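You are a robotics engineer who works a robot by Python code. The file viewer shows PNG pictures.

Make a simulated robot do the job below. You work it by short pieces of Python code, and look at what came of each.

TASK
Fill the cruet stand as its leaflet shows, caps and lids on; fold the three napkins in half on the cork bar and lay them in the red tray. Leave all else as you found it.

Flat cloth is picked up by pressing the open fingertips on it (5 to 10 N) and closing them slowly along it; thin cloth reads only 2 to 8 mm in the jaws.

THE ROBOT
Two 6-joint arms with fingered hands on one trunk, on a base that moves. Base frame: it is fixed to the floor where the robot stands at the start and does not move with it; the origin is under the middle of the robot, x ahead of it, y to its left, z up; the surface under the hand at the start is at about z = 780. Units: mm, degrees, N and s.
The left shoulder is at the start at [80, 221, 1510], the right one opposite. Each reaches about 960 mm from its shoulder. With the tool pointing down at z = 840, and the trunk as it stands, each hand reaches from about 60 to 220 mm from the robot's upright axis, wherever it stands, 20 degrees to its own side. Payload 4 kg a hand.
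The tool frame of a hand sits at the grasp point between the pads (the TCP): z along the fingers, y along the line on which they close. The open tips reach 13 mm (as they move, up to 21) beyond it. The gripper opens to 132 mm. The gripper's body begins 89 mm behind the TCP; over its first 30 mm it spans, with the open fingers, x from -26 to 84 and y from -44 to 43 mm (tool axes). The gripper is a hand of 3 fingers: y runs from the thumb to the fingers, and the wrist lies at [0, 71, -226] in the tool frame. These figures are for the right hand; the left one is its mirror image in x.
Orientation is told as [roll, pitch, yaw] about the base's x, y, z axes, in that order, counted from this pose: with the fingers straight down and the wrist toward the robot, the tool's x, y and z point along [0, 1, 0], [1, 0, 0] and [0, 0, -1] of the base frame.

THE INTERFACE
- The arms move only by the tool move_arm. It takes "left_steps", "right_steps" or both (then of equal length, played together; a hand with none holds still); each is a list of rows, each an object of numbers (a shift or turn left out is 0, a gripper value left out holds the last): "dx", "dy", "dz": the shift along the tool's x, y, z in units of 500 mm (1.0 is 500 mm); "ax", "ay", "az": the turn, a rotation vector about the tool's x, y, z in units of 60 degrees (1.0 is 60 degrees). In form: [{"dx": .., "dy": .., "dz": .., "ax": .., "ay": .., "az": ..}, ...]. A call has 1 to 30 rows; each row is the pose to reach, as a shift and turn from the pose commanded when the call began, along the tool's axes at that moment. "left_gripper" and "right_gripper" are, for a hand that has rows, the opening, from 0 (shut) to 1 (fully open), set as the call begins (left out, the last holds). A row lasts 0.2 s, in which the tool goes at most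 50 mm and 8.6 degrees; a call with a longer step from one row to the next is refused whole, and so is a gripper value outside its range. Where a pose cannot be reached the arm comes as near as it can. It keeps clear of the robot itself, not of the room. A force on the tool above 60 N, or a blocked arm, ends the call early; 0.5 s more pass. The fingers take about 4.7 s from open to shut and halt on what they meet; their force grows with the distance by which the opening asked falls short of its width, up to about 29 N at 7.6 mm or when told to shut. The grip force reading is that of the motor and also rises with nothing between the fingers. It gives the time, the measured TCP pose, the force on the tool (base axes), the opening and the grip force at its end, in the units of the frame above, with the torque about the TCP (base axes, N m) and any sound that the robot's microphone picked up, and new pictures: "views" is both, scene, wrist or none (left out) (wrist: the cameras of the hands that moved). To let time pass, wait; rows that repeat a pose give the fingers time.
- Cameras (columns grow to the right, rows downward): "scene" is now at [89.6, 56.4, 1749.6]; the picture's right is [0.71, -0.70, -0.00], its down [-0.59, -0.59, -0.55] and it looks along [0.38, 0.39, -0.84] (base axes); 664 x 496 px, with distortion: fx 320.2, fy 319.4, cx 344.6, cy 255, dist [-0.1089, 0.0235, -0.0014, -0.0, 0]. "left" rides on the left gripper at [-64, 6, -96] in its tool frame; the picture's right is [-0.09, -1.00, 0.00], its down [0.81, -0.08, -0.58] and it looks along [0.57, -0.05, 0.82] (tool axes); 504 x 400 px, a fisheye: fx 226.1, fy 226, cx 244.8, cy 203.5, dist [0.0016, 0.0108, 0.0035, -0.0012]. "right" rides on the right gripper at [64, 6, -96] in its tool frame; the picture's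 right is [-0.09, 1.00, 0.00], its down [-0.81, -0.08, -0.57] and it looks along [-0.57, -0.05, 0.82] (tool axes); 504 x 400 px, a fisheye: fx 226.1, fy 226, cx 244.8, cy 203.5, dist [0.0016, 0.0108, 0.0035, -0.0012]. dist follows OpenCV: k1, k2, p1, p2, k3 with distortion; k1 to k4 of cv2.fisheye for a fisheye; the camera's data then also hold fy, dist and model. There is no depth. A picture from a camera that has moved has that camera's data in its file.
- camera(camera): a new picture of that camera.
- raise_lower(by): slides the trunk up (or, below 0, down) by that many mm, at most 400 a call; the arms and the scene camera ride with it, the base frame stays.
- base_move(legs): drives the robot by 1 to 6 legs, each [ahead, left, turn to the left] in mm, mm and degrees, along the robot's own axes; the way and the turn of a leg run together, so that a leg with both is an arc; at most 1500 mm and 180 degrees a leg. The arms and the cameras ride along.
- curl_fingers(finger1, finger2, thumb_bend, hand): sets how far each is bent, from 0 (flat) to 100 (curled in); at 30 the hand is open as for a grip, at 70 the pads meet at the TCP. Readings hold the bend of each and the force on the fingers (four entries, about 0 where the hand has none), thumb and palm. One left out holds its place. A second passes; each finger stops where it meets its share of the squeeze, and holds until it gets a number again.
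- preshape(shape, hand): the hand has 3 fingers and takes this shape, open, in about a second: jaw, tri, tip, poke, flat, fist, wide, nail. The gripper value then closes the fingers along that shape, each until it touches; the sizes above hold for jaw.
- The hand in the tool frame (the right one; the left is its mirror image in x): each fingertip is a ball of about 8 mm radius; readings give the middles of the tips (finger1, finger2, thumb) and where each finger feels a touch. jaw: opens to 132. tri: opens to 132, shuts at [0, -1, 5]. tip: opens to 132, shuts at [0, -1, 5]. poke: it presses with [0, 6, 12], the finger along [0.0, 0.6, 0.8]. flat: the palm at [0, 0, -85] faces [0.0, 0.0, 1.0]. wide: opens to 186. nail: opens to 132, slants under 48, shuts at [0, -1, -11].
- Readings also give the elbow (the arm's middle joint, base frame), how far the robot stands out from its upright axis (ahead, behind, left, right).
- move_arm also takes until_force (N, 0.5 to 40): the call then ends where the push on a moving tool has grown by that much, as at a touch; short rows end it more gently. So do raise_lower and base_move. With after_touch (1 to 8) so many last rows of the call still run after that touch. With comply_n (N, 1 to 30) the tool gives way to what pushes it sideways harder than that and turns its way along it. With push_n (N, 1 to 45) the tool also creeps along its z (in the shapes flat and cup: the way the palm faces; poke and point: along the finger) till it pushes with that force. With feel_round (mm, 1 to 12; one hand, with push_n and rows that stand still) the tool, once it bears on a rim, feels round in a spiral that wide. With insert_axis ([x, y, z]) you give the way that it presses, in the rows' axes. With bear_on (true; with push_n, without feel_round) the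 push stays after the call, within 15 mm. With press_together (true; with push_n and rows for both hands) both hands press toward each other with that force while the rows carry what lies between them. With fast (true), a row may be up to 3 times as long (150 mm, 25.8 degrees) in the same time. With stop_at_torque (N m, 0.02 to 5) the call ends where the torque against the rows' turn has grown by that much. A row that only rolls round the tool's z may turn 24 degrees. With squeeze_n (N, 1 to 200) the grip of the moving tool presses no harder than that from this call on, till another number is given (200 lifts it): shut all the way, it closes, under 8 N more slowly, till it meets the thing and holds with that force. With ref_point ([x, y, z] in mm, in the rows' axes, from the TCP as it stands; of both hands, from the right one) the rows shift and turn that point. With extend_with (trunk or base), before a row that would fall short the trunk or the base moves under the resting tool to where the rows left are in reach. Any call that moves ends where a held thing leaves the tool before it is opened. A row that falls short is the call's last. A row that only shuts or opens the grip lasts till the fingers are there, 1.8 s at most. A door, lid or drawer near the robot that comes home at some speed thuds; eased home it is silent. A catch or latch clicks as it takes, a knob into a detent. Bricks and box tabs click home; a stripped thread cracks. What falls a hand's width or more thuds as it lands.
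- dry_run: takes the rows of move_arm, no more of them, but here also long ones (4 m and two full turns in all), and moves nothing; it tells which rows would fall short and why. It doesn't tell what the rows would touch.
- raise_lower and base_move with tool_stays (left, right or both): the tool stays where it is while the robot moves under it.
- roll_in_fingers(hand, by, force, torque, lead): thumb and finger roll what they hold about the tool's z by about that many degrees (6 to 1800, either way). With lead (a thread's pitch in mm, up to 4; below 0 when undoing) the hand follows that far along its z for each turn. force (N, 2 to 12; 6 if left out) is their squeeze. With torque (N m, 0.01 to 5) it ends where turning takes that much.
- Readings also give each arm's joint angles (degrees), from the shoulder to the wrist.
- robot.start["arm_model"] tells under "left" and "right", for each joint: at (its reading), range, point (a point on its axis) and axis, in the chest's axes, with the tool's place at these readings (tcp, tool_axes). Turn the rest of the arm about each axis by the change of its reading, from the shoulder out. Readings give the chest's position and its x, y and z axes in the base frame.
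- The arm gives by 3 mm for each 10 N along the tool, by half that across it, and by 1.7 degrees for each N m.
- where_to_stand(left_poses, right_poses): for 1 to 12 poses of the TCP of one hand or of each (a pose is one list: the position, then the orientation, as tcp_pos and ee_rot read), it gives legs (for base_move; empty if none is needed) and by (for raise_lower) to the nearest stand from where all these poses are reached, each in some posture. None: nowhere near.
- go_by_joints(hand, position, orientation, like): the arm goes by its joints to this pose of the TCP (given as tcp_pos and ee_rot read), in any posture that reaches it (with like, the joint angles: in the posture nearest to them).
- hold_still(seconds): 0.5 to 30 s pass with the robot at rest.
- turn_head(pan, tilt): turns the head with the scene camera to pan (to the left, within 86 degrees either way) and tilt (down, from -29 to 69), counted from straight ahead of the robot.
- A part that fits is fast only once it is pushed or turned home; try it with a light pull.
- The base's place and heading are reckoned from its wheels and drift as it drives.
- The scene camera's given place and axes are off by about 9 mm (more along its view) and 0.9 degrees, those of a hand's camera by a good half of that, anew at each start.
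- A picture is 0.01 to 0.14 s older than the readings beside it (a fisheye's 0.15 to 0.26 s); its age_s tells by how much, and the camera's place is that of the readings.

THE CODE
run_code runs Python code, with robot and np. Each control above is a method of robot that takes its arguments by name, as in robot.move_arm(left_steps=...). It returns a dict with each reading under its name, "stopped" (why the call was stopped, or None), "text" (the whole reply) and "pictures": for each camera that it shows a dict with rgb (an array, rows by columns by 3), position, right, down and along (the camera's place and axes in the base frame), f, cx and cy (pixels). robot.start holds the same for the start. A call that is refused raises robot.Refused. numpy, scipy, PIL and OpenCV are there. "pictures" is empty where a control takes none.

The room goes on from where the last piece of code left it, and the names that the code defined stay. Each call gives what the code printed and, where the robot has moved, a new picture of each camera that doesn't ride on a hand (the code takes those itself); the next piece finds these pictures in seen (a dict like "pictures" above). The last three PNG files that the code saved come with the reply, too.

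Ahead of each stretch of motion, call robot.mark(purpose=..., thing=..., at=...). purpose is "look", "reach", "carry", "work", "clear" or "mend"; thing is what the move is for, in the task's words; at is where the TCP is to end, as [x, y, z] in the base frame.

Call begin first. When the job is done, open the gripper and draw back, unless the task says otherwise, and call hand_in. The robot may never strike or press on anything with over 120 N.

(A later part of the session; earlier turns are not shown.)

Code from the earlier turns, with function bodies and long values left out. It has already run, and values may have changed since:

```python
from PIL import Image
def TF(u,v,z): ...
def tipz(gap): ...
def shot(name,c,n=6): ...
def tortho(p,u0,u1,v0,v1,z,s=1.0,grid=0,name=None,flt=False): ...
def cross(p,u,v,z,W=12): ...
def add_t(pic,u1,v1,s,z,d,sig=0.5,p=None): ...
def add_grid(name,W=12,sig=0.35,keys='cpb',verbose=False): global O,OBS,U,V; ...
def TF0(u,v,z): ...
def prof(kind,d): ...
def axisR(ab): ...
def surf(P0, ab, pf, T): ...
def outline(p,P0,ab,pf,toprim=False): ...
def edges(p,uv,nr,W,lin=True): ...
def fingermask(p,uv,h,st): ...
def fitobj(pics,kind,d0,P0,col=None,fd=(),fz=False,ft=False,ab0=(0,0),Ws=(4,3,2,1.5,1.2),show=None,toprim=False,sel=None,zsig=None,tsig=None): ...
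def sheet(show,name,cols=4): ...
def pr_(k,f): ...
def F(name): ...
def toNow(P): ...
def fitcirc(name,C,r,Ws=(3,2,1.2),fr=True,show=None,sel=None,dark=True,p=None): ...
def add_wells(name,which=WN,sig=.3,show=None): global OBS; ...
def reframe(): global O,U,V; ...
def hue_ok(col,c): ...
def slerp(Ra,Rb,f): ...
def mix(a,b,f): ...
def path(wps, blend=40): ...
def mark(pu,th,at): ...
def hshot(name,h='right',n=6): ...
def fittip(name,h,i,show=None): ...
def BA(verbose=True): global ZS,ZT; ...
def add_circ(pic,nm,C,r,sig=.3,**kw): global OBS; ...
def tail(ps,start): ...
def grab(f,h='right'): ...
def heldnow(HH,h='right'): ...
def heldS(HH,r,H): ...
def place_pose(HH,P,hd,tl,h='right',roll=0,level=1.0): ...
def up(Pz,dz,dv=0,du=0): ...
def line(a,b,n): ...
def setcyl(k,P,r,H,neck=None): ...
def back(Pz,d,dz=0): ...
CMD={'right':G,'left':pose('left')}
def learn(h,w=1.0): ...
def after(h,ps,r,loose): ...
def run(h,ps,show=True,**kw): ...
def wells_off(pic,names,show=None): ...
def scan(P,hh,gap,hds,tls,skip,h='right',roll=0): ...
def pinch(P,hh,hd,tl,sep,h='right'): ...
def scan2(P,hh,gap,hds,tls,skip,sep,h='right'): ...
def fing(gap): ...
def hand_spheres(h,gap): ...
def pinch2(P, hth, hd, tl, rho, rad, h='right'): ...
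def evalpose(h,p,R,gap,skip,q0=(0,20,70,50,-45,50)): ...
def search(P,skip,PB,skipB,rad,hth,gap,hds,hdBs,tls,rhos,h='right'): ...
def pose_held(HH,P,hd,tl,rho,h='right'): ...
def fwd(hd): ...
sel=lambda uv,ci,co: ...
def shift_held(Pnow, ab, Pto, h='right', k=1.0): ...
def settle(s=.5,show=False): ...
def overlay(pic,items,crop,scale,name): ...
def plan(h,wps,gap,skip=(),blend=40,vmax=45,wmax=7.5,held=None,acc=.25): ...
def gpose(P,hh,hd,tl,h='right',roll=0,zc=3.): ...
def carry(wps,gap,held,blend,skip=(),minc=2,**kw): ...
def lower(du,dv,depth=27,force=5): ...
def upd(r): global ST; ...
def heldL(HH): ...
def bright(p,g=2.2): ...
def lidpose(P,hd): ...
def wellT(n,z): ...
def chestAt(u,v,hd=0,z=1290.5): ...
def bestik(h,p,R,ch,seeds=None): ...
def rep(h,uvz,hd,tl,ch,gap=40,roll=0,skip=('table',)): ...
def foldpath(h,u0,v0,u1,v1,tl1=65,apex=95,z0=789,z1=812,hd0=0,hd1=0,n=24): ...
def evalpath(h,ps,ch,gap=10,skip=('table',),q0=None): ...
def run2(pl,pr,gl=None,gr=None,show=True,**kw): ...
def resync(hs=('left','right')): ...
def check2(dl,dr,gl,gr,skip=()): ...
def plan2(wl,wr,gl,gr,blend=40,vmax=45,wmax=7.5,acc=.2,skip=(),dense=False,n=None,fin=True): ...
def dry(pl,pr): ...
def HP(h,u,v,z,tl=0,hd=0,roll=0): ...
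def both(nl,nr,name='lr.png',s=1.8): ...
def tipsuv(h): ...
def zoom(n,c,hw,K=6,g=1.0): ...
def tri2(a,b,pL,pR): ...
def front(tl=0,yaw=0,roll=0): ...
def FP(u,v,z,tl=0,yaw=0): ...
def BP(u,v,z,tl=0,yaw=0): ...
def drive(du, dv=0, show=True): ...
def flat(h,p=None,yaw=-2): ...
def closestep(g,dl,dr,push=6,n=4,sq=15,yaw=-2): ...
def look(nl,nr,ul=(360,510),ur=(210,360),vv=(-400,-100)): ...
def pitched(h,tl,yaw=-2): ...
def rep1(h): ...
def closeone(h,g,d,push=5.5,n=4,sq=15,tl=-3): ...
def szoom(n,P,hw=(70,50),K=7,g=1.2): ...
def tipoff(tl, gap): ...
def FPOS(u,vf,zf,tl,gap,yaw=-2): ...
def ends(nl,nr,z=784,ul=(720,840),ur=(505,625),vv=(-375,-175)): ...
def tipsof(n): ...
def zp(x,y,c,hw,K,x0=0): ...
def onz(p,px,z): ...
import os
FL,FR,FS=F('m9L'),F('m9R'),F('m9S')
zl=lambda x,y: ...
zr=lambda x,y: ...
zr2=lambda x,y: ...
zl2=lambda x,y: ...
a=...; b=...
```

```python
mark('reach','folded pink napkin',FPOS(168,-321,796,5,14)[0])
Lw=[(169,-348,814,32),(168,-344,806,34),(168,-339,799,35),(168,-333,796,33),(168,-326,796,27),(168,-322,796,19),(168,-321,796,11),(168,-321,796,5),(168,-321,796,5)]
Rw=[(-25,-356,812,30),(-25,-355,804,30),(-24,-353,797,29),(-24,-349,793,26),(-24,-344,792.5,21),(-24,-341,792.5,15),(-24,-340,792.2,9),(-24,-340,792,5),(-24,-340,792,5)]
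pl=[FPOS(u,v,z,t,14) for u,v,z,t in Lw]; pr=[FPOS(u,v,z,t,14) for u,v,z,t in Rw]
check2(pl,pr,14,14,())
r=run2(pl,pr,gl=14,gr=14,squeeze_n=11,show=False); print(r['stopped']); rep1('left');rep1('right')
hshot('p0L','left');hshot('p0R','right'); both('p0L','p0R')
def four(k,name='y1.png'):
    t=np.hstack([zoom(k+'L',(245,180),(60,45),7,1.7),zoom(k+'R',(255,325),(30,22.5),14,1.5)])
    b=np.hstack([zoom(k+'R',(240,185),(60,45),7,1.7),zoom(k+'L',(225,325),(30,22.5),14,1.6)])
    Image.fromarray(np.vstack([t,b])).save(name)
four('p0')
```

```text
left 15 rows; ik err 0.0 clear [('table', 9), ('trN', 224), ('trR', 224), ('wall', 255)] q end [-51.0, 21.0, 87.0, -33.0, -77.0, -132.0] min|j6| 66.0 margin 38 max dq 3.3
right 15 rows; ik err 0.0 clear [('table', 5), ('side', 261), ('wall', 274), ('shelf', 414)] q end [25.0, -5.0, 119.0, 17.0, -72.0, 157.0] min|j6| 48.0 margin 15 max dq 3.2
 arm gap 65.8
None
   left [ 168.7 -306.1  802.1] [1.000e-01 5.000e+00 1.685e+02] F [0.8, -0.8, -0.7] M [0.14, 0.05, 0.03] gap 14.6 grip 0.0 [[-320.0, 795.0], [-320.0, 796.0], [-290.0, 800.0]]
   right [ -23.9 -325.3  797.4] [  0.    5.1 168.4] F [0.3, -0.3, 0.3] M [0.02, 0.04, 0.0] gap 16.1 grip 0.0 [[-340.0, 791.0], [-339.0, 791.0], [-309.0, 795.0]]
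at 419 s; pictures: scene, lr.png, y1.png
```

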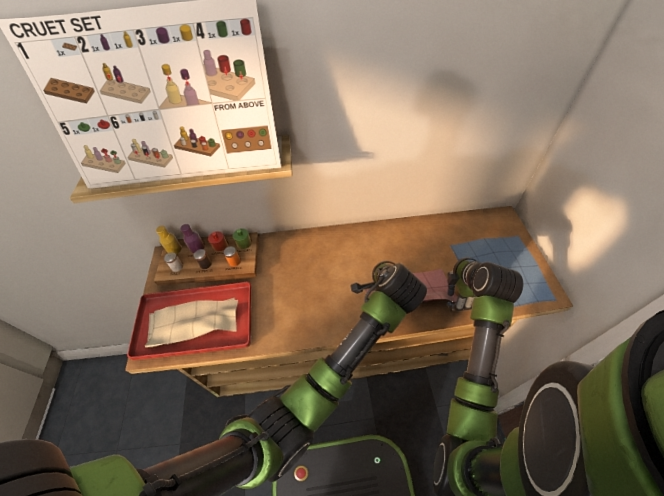

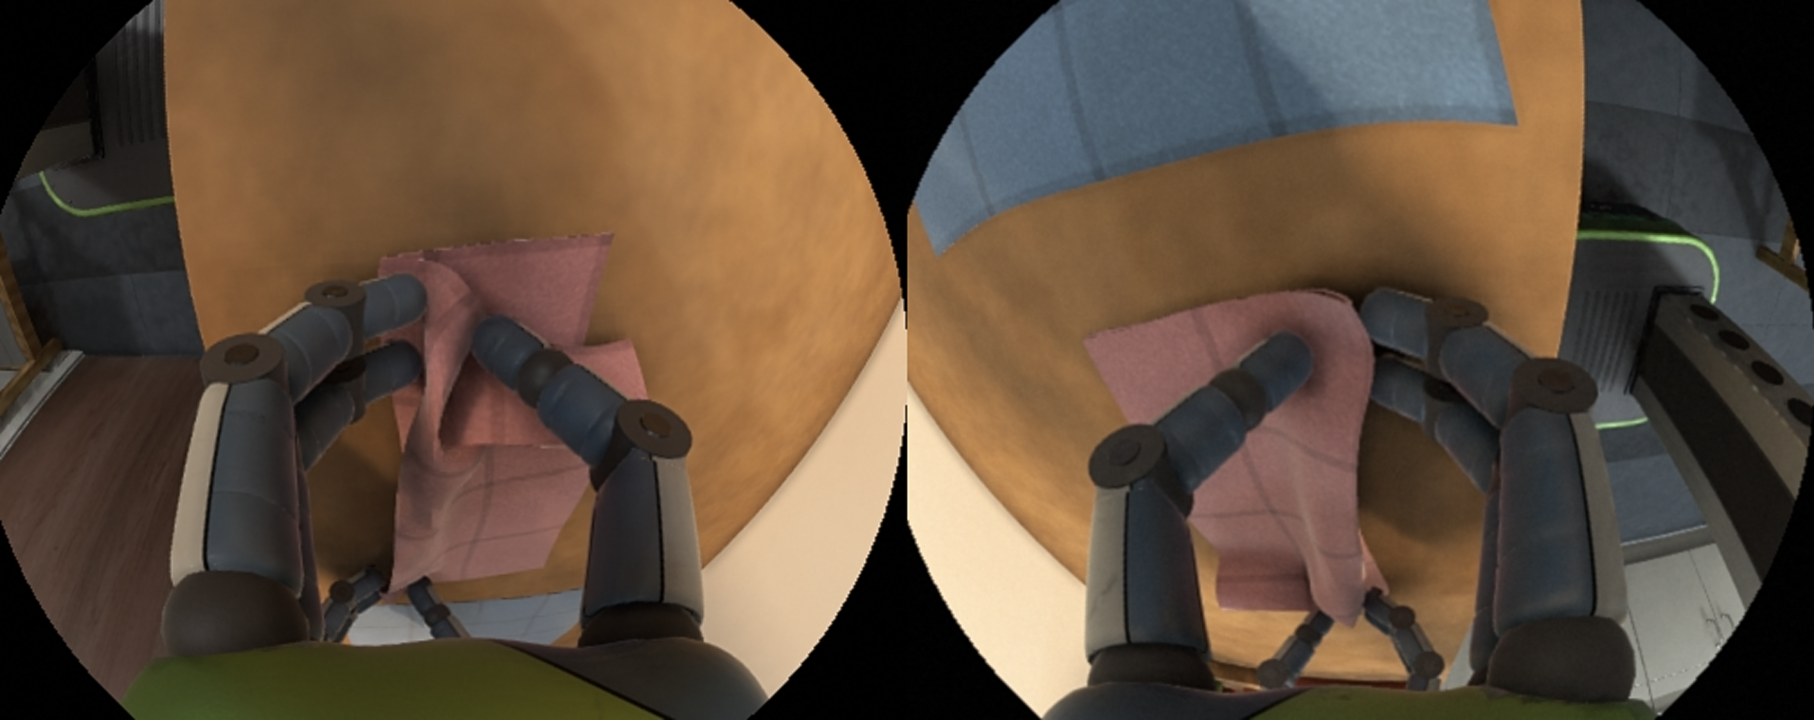

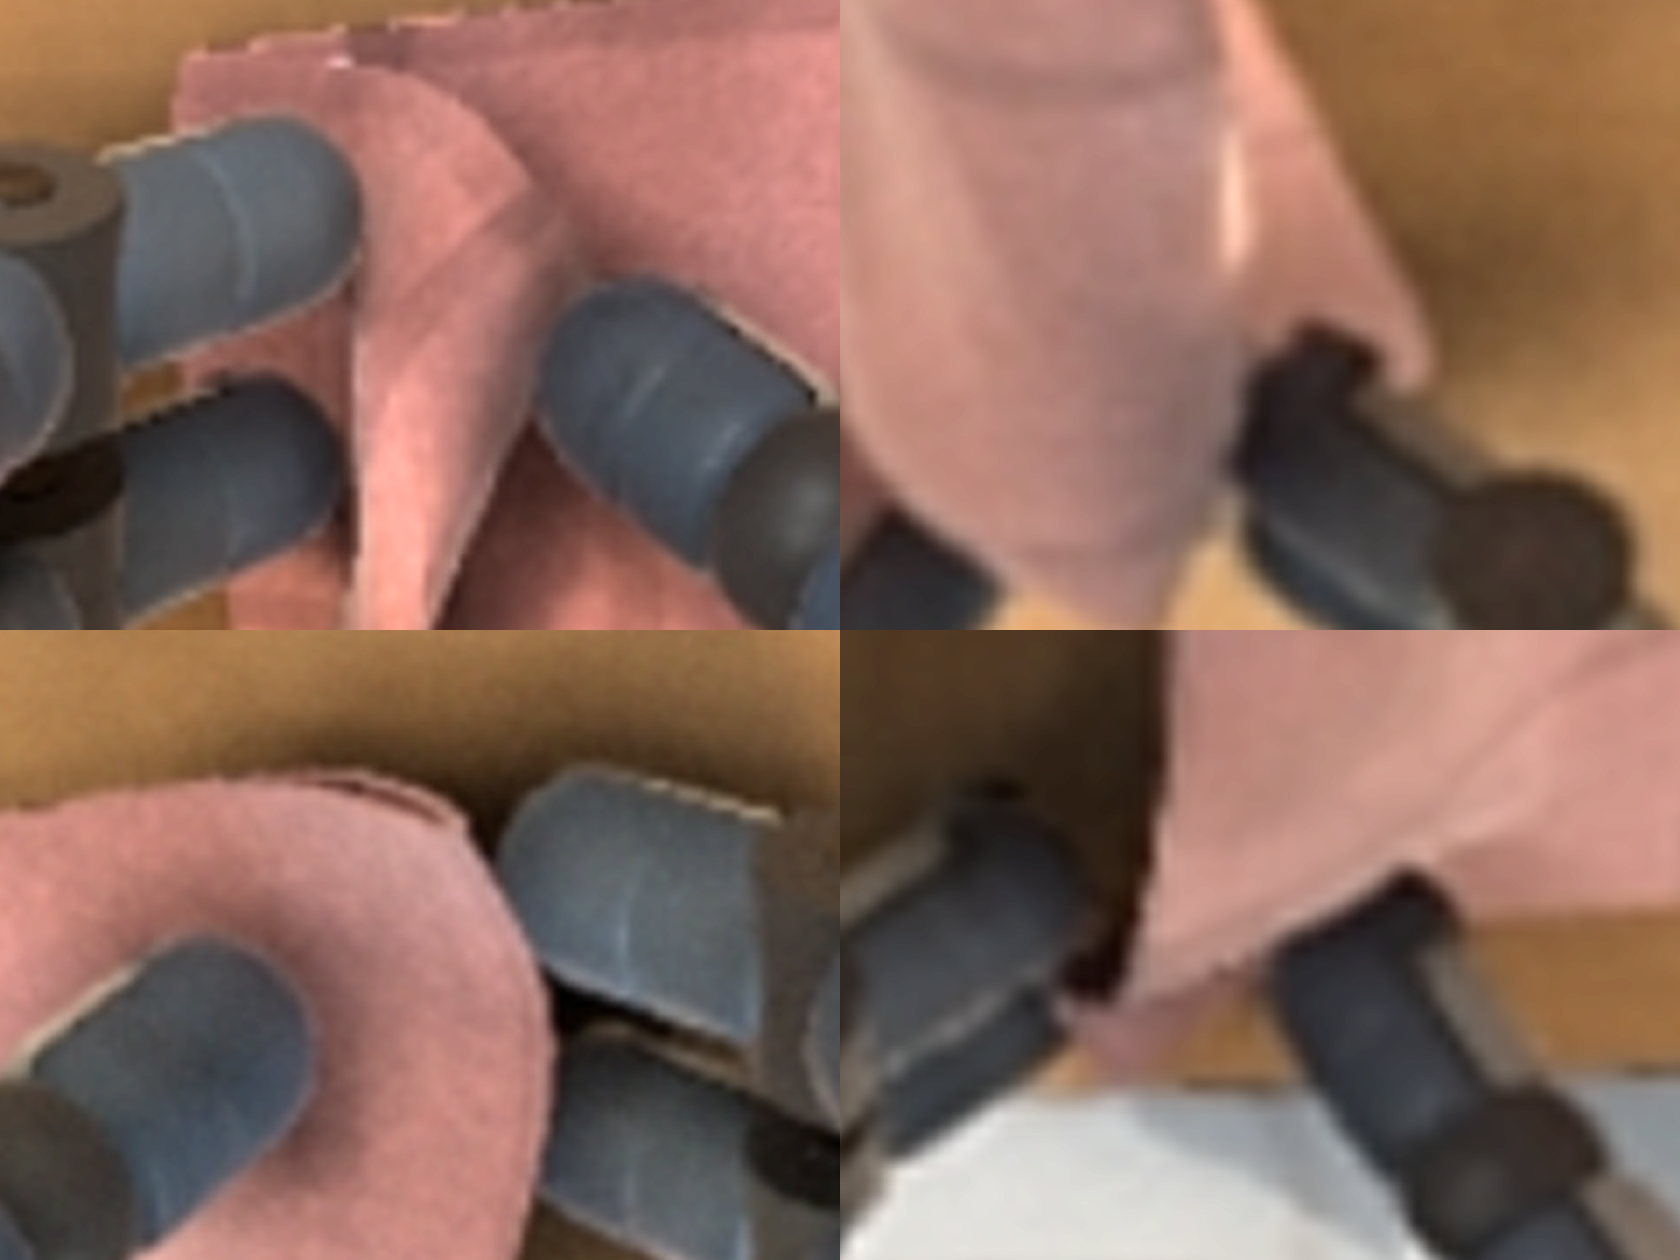

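```python
mark('reach','folded pink napkin',TF(168,-306,801))
Lw=[(169,-306,802,4),(170,-306,801.5,3),(171,-306,801,2),(172,-306,801,2),(172,-306,801,2)]
Rw=[(-24,-324,796.8,4),(-24,-322,796.3,3),(-24,-320,796,2),(-24,-319,795.7,2),(-24,-319,795.7,2)]
r=run2([BP(*w,-2) for w in Lw],[BP(*w,-2) for w in Rw],gl=0,gr=0,squeeze_n=7,show=False); print(r['stopped']); rep1('left');rep1('right')
hshot('p1L','left');hshot('p1R','right'); both('p1L','p1R'); four('p1')
```

```text
None
   left [ 172.  -306.2  800.5] [  0.    2.  168.5] F [0.8, -2.3, 0.8] M [0.2, 0.07, 0.05] gap 0.0 grip 6.7 [[-313.0, 792.0], [-313.0, 793.0], [-298.0, 794.0]]
   right [ -23.7 -318.8  796.5] [  0.    1.9 168.5] F [-1.5, 0.9, 3.5] M [0.0, -0.01, 0.01] gap 0.0 grip 6.9 [[-325.0, 791.0], [-324.0, 790.0], [-310.0, 792.0]]
at 421 s; pictures: scene, lr.png, y1.png
```

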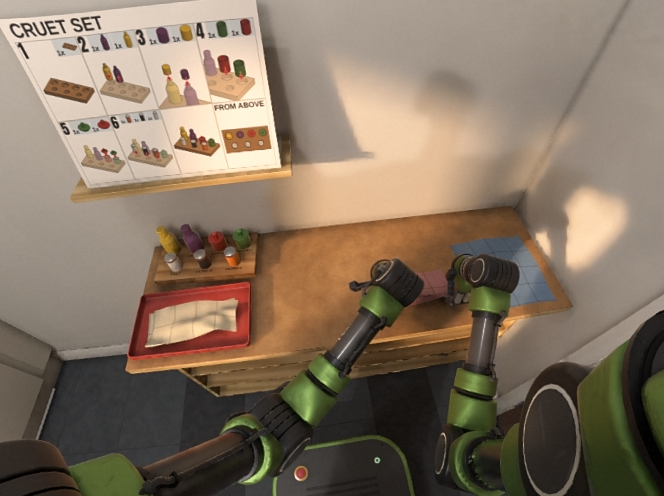

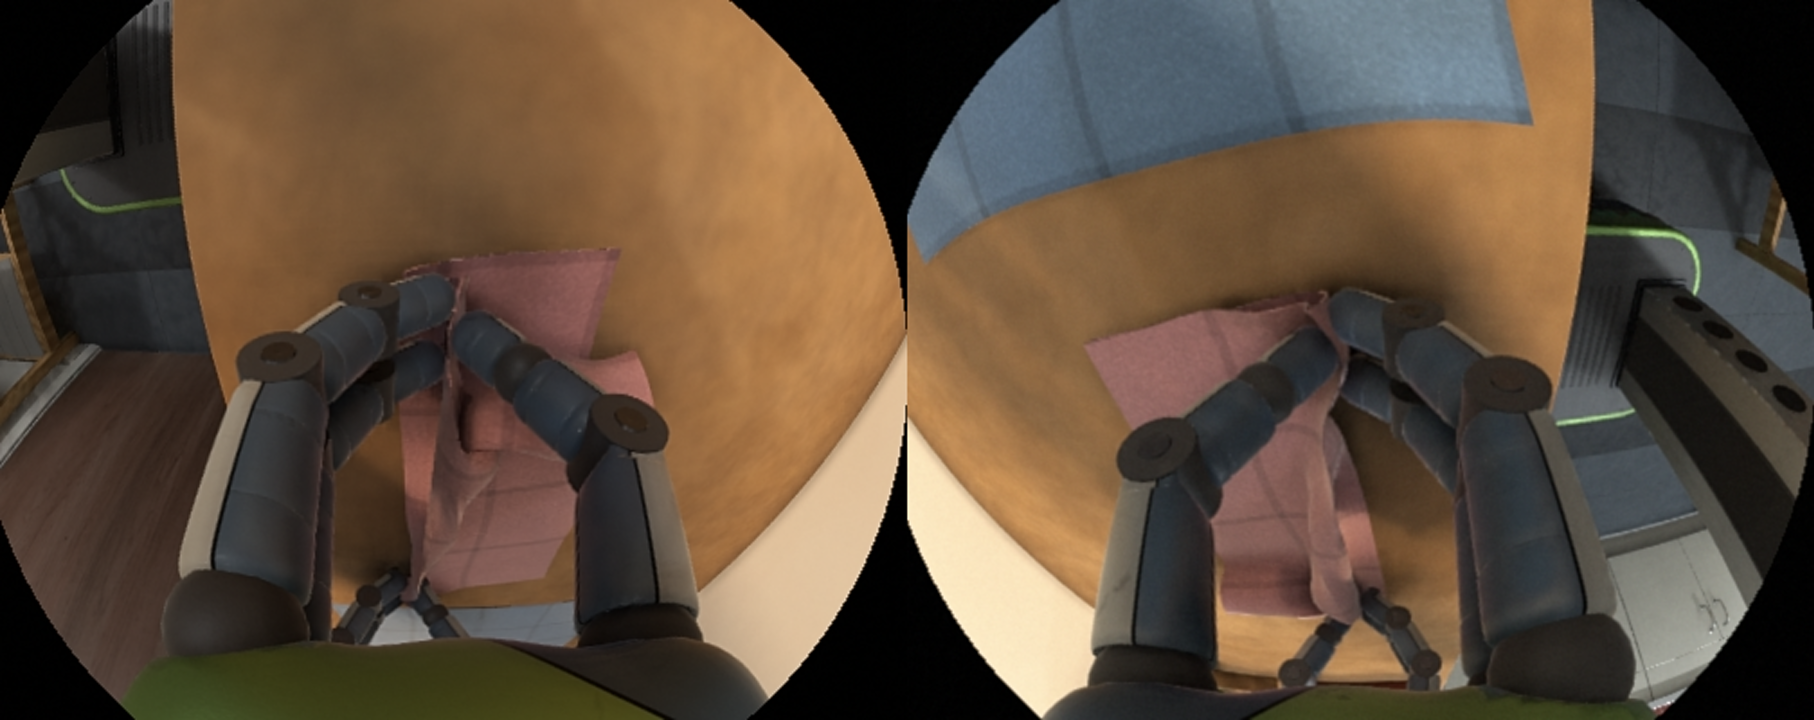

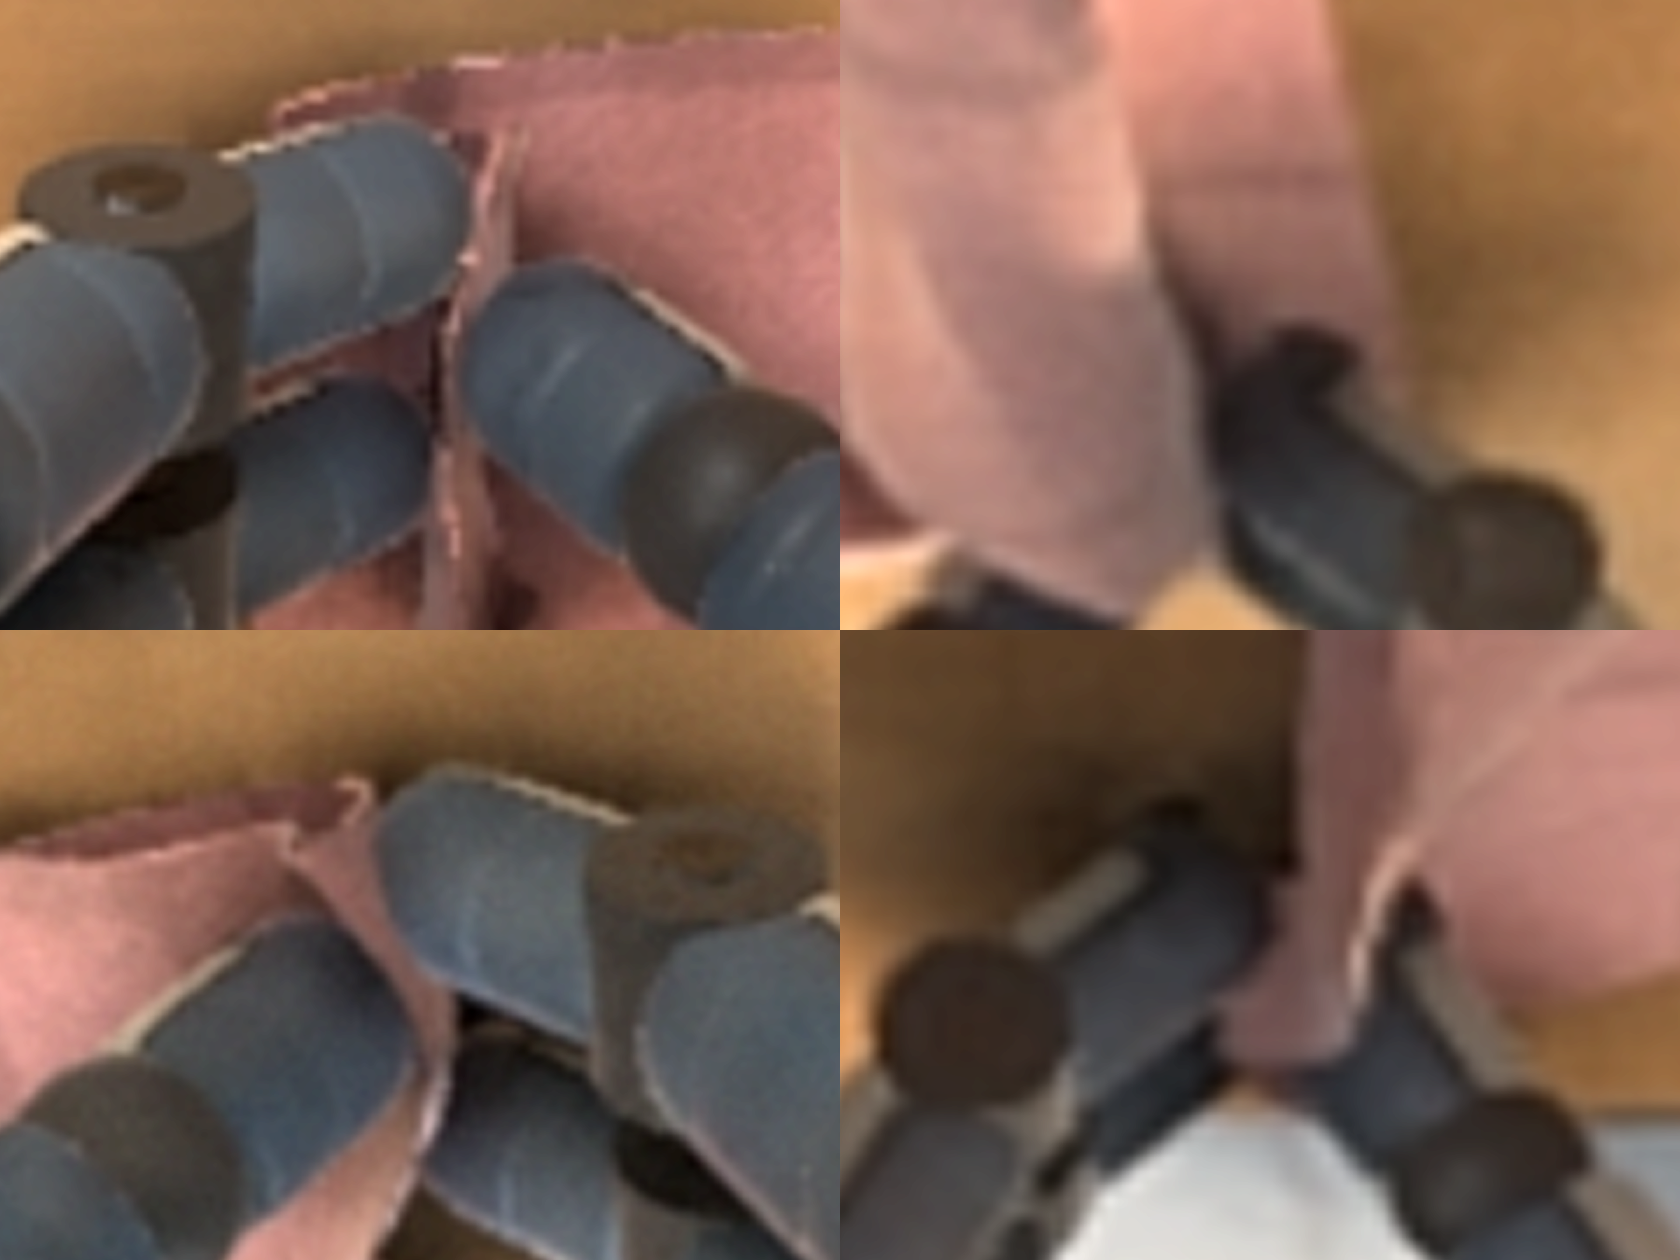

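```python
mark('work','pink napkin',TF(171,-225,902))
resync()
pl,pr=plan2([BP(172,-300,822,2,-2),BP(171,-262,875,0,-2),BP(171,-228,903,0,-2)],[BP(-24,-311,818,2,-2),BP(-25,-265,873,0,-2),BP(-25,-228,901,0,-2)],0,0,blend=25,vmax=18,acc=.3)
r=run2(pl,pr,show=False); print(r['stopped']); rep1('left');rep1('right')
hshot('p2L','left');hshot('p2R','right'); both('p2L','p2R'); shot('p2S','scene',4)
Image.fromarray(szoom('p2S',TF(70,-228,845),(60,40),11,1.5)).save('y2.png')
a=zoom('p2L',(245,170),(60,75),6,1.6); b=zoom('p2R',(240,170),(60,75),6,1.6)
Image.fromarray(np.hstack([a,b])).save('y1.png')
```

```text
left 17 rows; ik err 0.0 clear [('table', 8), ('shelf', 146), ('wall', 175), ('leaf', 175)] q end [-43.0, 36.0, 82.0, -25.0, -85.0, -144.0] min|j6| 79.0 margin 28 max dq 1.0
right 17 rows; ik err 0.0 clear [('table', 4), ('wall', 175), ('side', 260), ('shelf', 348)] q end [19.0, 18.0, 111.0, 11.0, -90.0, 167.0] min|j6| 75.0 margin 5 max dq 1.4
 arm gap 81.8
 rows 12
None
   left [ 170.8 -227.7  902.6] [-1.000e-01  0.000e+00  1.685e+02] F [0.8, -1.2, -1.3] M [0.05, 0.08, 0.0] gap 0.0 grip 7.2 [[-234.0, 895.0], [-235.0, 896.0], [-219.0, 896.0]]
   right [ -25.3 -228.1  899.9] [-1.000e-01  3.000e-01  1.682e+02] F [-0.2, 0.9, 0.2] M [-0.01, -0.05, -0.01] gap 0.0 grip 7.3 [[-233.0, 894.0], [-233.0, 894.0], [-220.0, 895.0]]
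at 426 s; pictures: scene, lr.png, y2.png, y1.png
```

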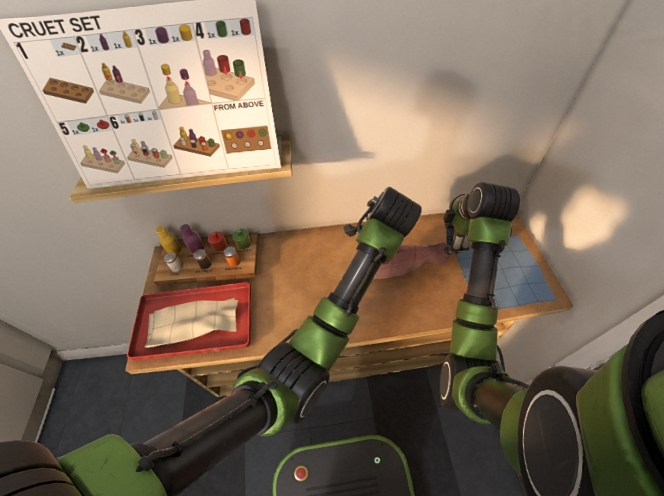

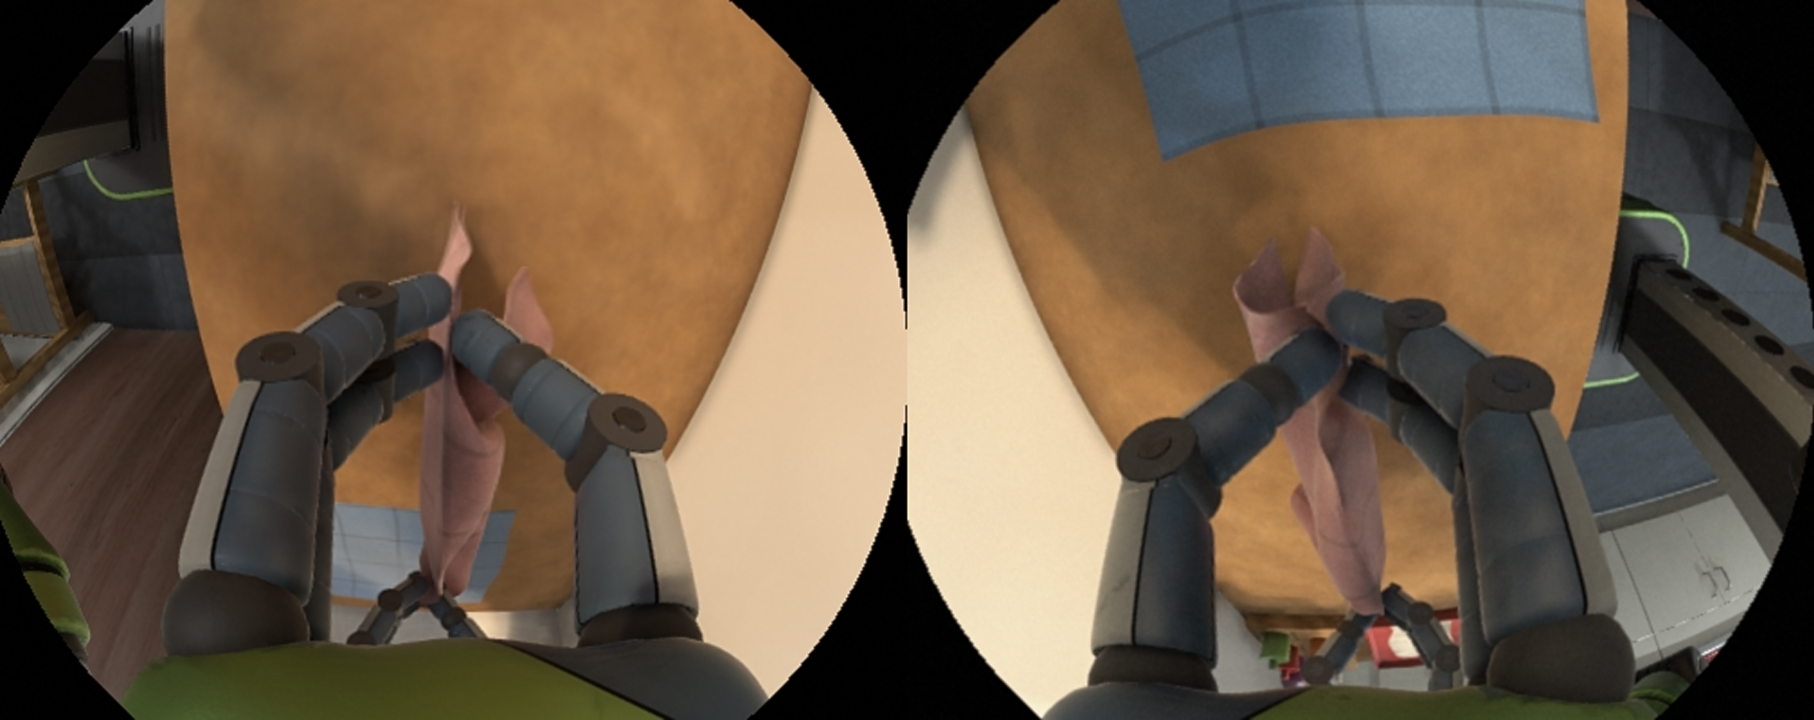

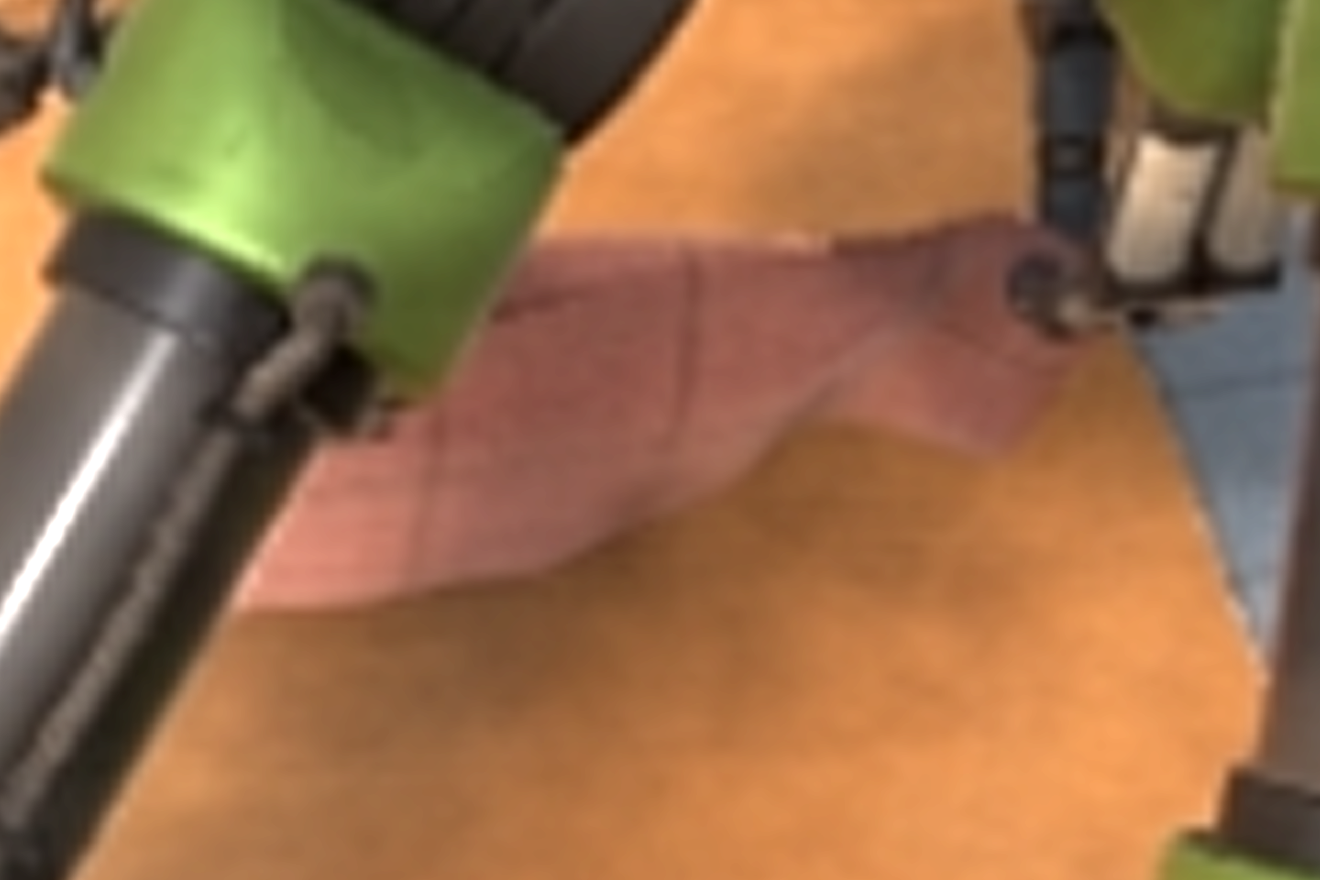

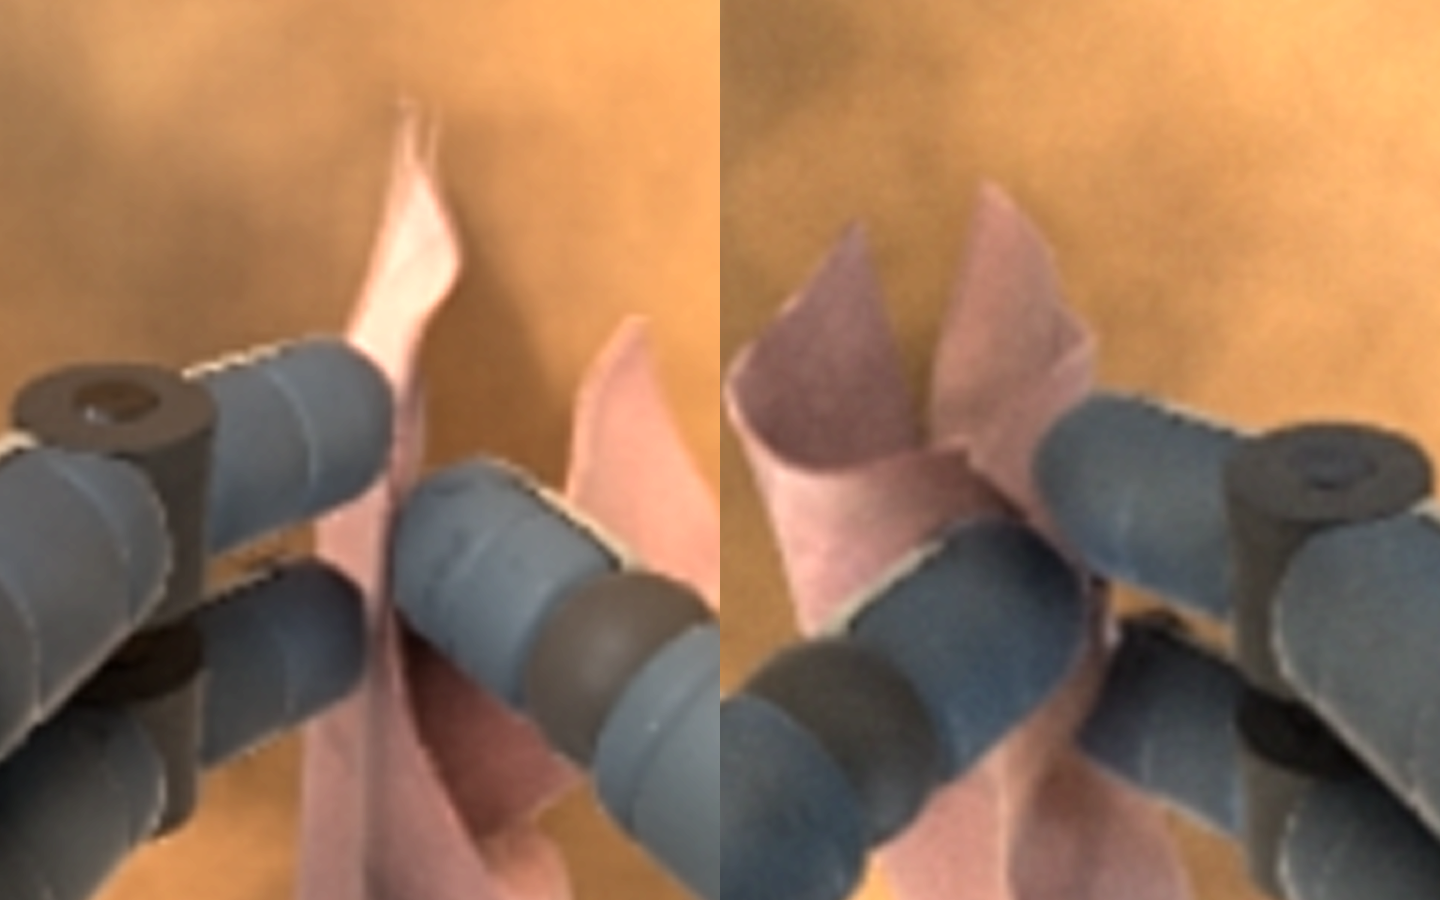

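```python
mark('mend','pink napkin',TF(171,-332,808))
W=[(-216,902,0),(-202,901,0),(-196,897,0),(-200,888,2),(-212,877,5),(-227,866,8),(-243,855,11),(-260,843,15),(-278,832,19),(-297,822,23),(-315,814,26),(-328,809,29),(-333,807.5,30),(-333,807.5,30)]
pl=[BP(172,v,z+1.5,t,-2) for v,z,t in W]; pr=[BP(-27,v,z-1,t,-2) for v,z,t in W]
check2(pl,pr,4,4,())
r=run2(pl,pr,show=False); print(r['stopped']); rep1('left');rep1('right')
hshot('p3L','left');hshot('p3R','right'); both('p3L','p3R'); shot('p3S','scene',4); look('p3L','p3R',(70,220),(-80,70))
Image.fromarray(szoom('p3S',TF(70,-270,790),(60,40),11,1.5)).save('y2.png')
```

```text
left 22 rows; ik err 0.0 clear [('table', 13), ('shelf', 133), ('wall', 145), ('leaf', 162)] q end [-62.0, 9.0, 95.0, -61.0, -68.0, -115.0] min|j6| 68.0 margin 28 max dq 2.9
right 22 rows; ik err 0.0 clear [('table', 10), ('wall', 145), ('side', 258), ('shelf', 339)] q end [34.0, -19.0, 123.0, 44.0, -47.0, 134.0] min|j6| 47.0 margin 5 max dq 4.5
 arm gap 71.7
None
   left [ 171.8 -332.7  809.3] [-1.00e-01  3.01e+01  1.68e+02] F [1.0, -5.1, -1.1] M [0.3, 0.0, 0.25] gap 0.0 grip 6.9 [[-334.0, 799.0], [-336.0, 800.0], [-322.0, 808.0]]
   right [ -27.5 -332.9  805.5] [  0.2  30.1 168.3] F [0.5, 0.7, -0.4] M [0.18, -0.05, 0.19] gap 0.0 grip 6.7 [[-335.0, 798.0], [-334.0, 798.0], [-323.0, 806.0]]
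at 429 s; pictures: scene, lr.png, o1.png, y2.png
```

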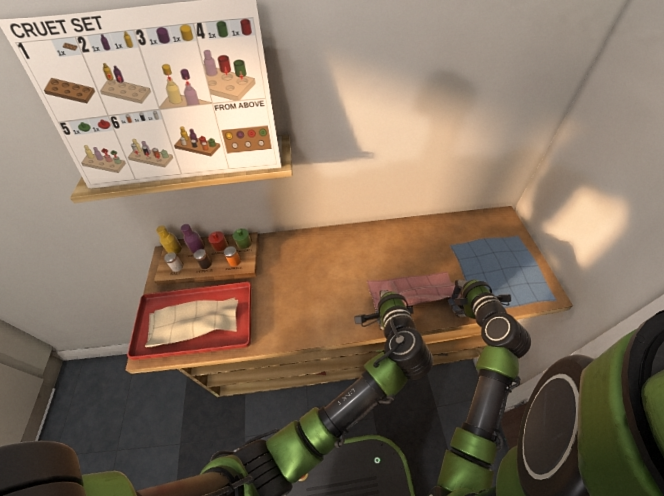

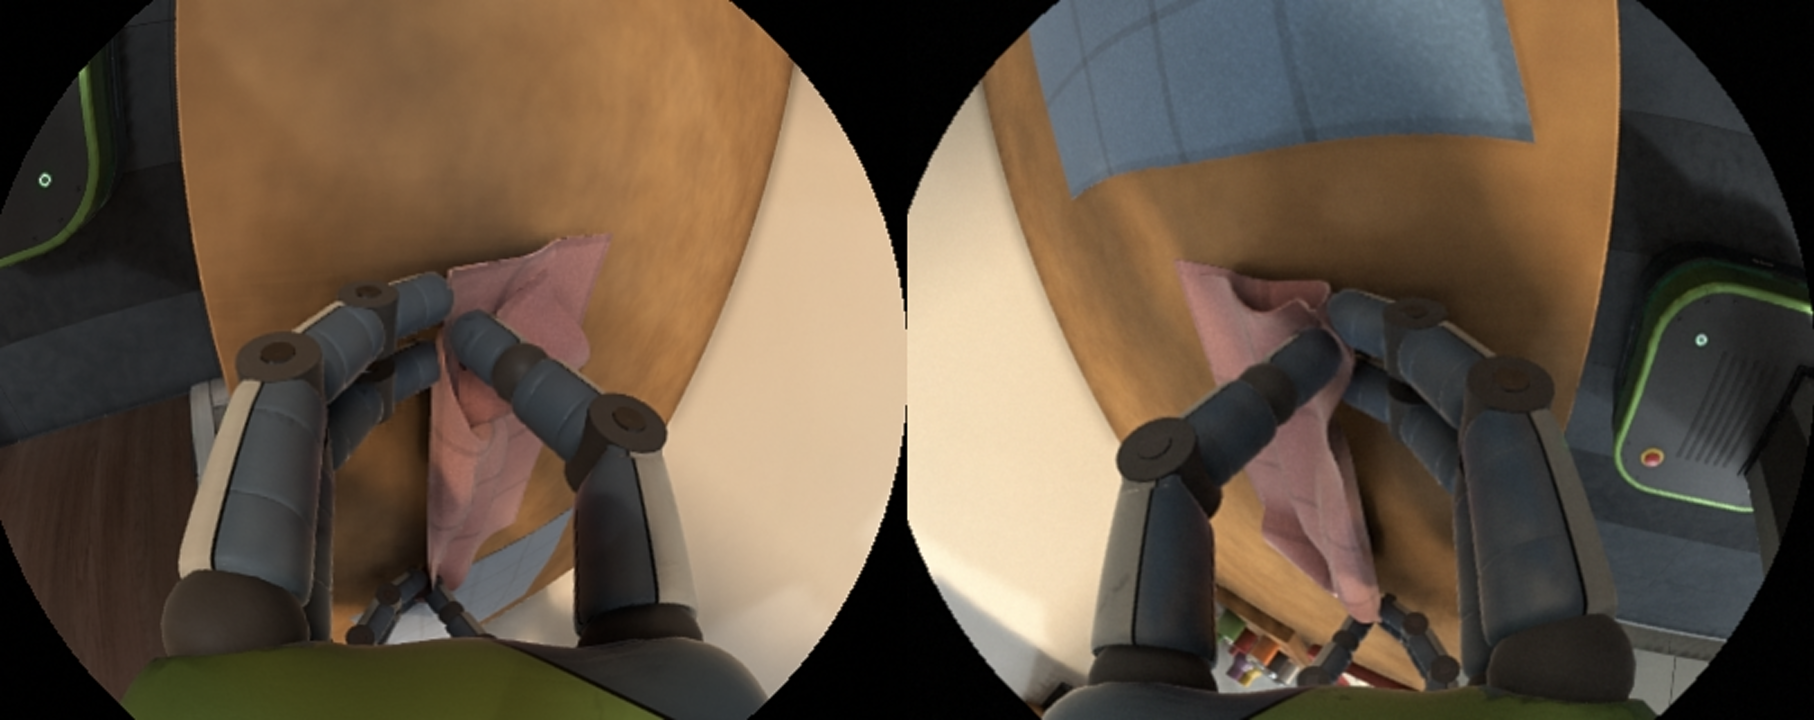

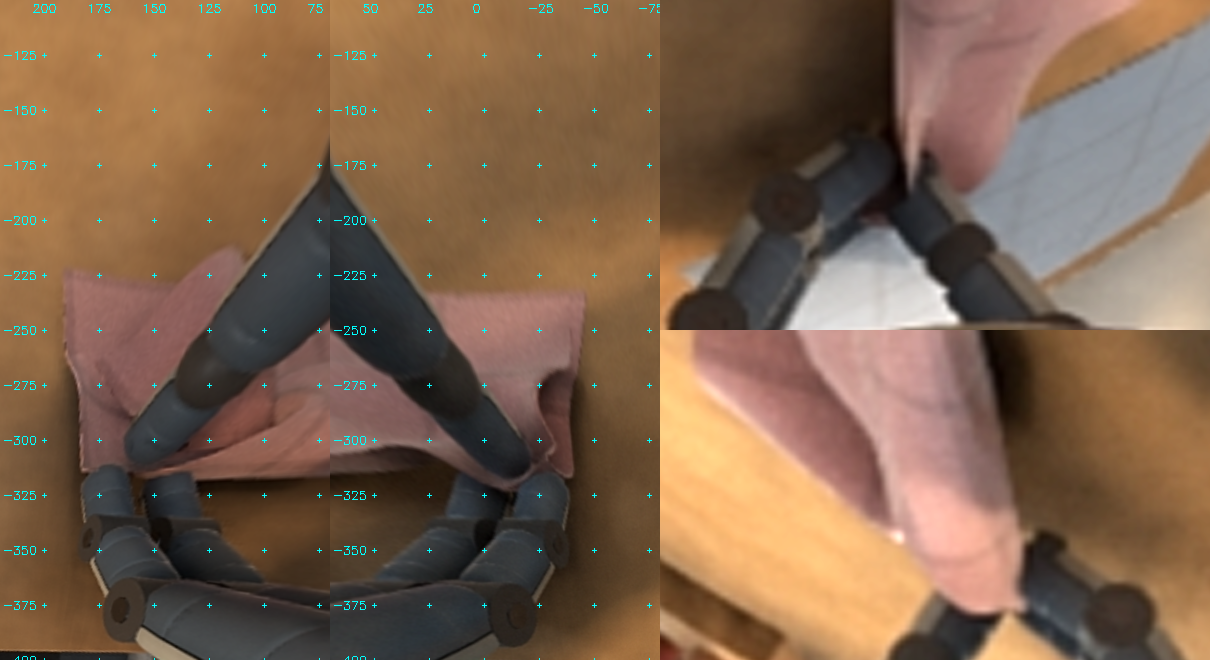

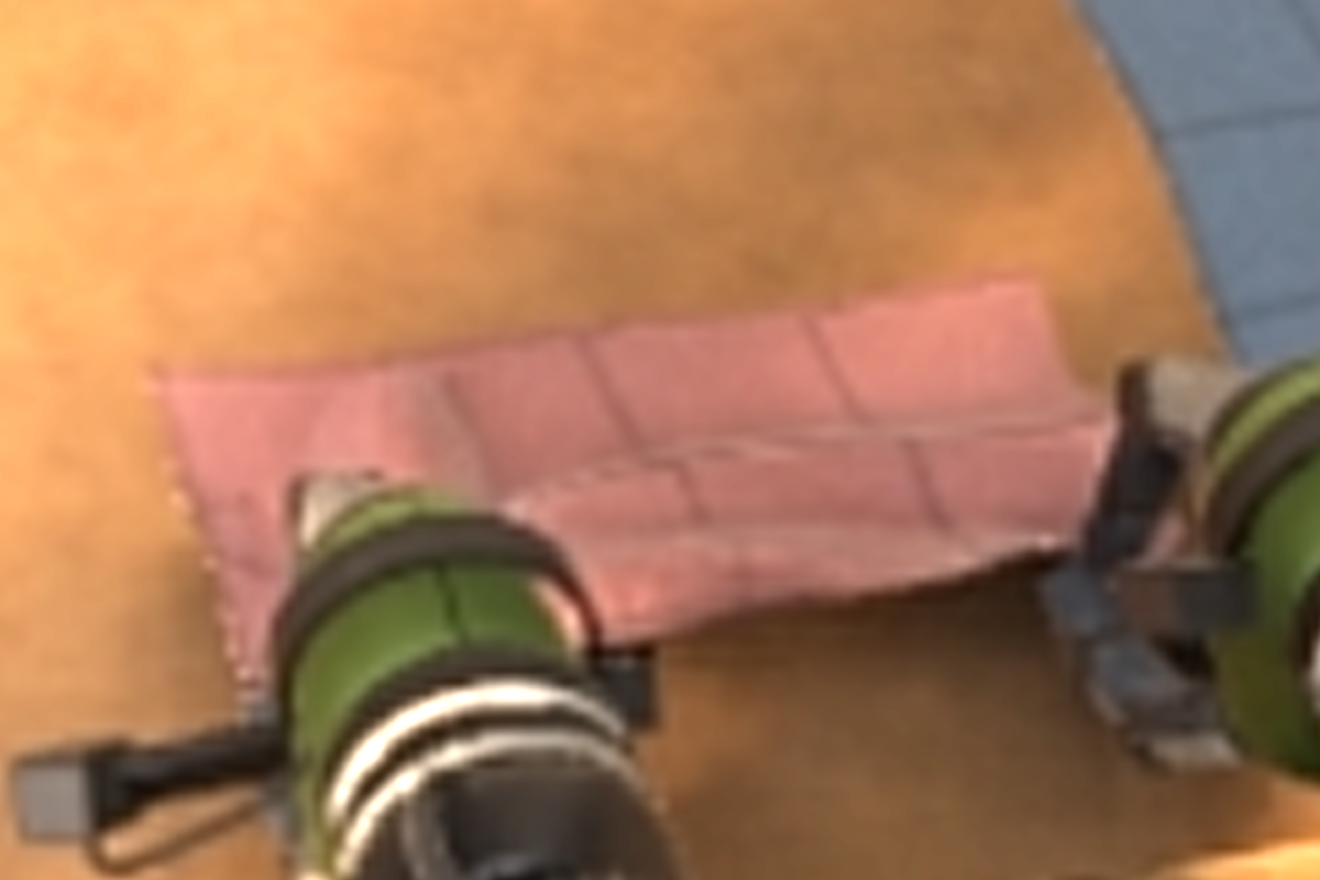

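```python
mark('mend','pink napkin',TF(160,-335,840))
L0=CMD['left']
ps=[back(L0,0,1),back(L0,0,1),back(L0,1,2),back(L0,8,3),BP(170,-341,829,27,-2),BP(167,-341,838,22,-2),BP(165,-338,843,17,-2),BP(165,-337,844,15,-2)]
r=run('left',ps,grip=30); rep1('left');rep1('right')
hshot('p4L','left');hshot('p4R','right'); both('p4L','p4R'); shot('p4S','scene',4)
a=zoom('p4L',(275,190),(65,70),7,1.7); b=zoom('p4R',(225,290),(49,49),10,1.5)
Image.fromarray(np.hstack([a,b[:a.shape[0]]])).save('y1.png')
```

```text
t=431.0 stopped=None
 left: uvz [ 165.7 -336.8  844.3] rot [0.0, 14.9, 168.1] F [1.0, -1.7, -0.9] M [0.26, 0.03, 0.1] gap 30.2 grip 0.0 tips [[-11.9, 22.8, 5.3], [12.1, 22.3, 5.4], [0.3, -23.8, 4.0]] ff [0.1, 0.0, 0.0, 0.0, 0.1, 0.1] q [-57.3, 15.8, 0.0, 98.2, -43.4, -79.0, -129.9] 
 ["left joints allow a turn about the tool's z of: [30.0, -60.0]"]
 cmd [ 165.2 -336.9  844.1] [  0.   15.  168.3]
   left [ 165.7 -336.8  844.3] [  0.   14.9 168.1] F [1.0, -1.7, -0.9] M [0.26, 0.03, 0.1] gap 30.2 grip 0.0 [[-357.0, 833.0], [-357.0, 833.0], [-313.0, 847.0]]
   right [ -27.6 -333.2  805.6] [  0.2  30.1 168.3] F [0.3, -2.1, -0.5] M [0.23, -0.07, 0.2] gap 0.0 grip 7.1 [[-335.0, 798.0], [-334.0, 798.0], [-324.0, 806.0]]
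at 431 s; pictures: scene, lr.png, y1.png
```

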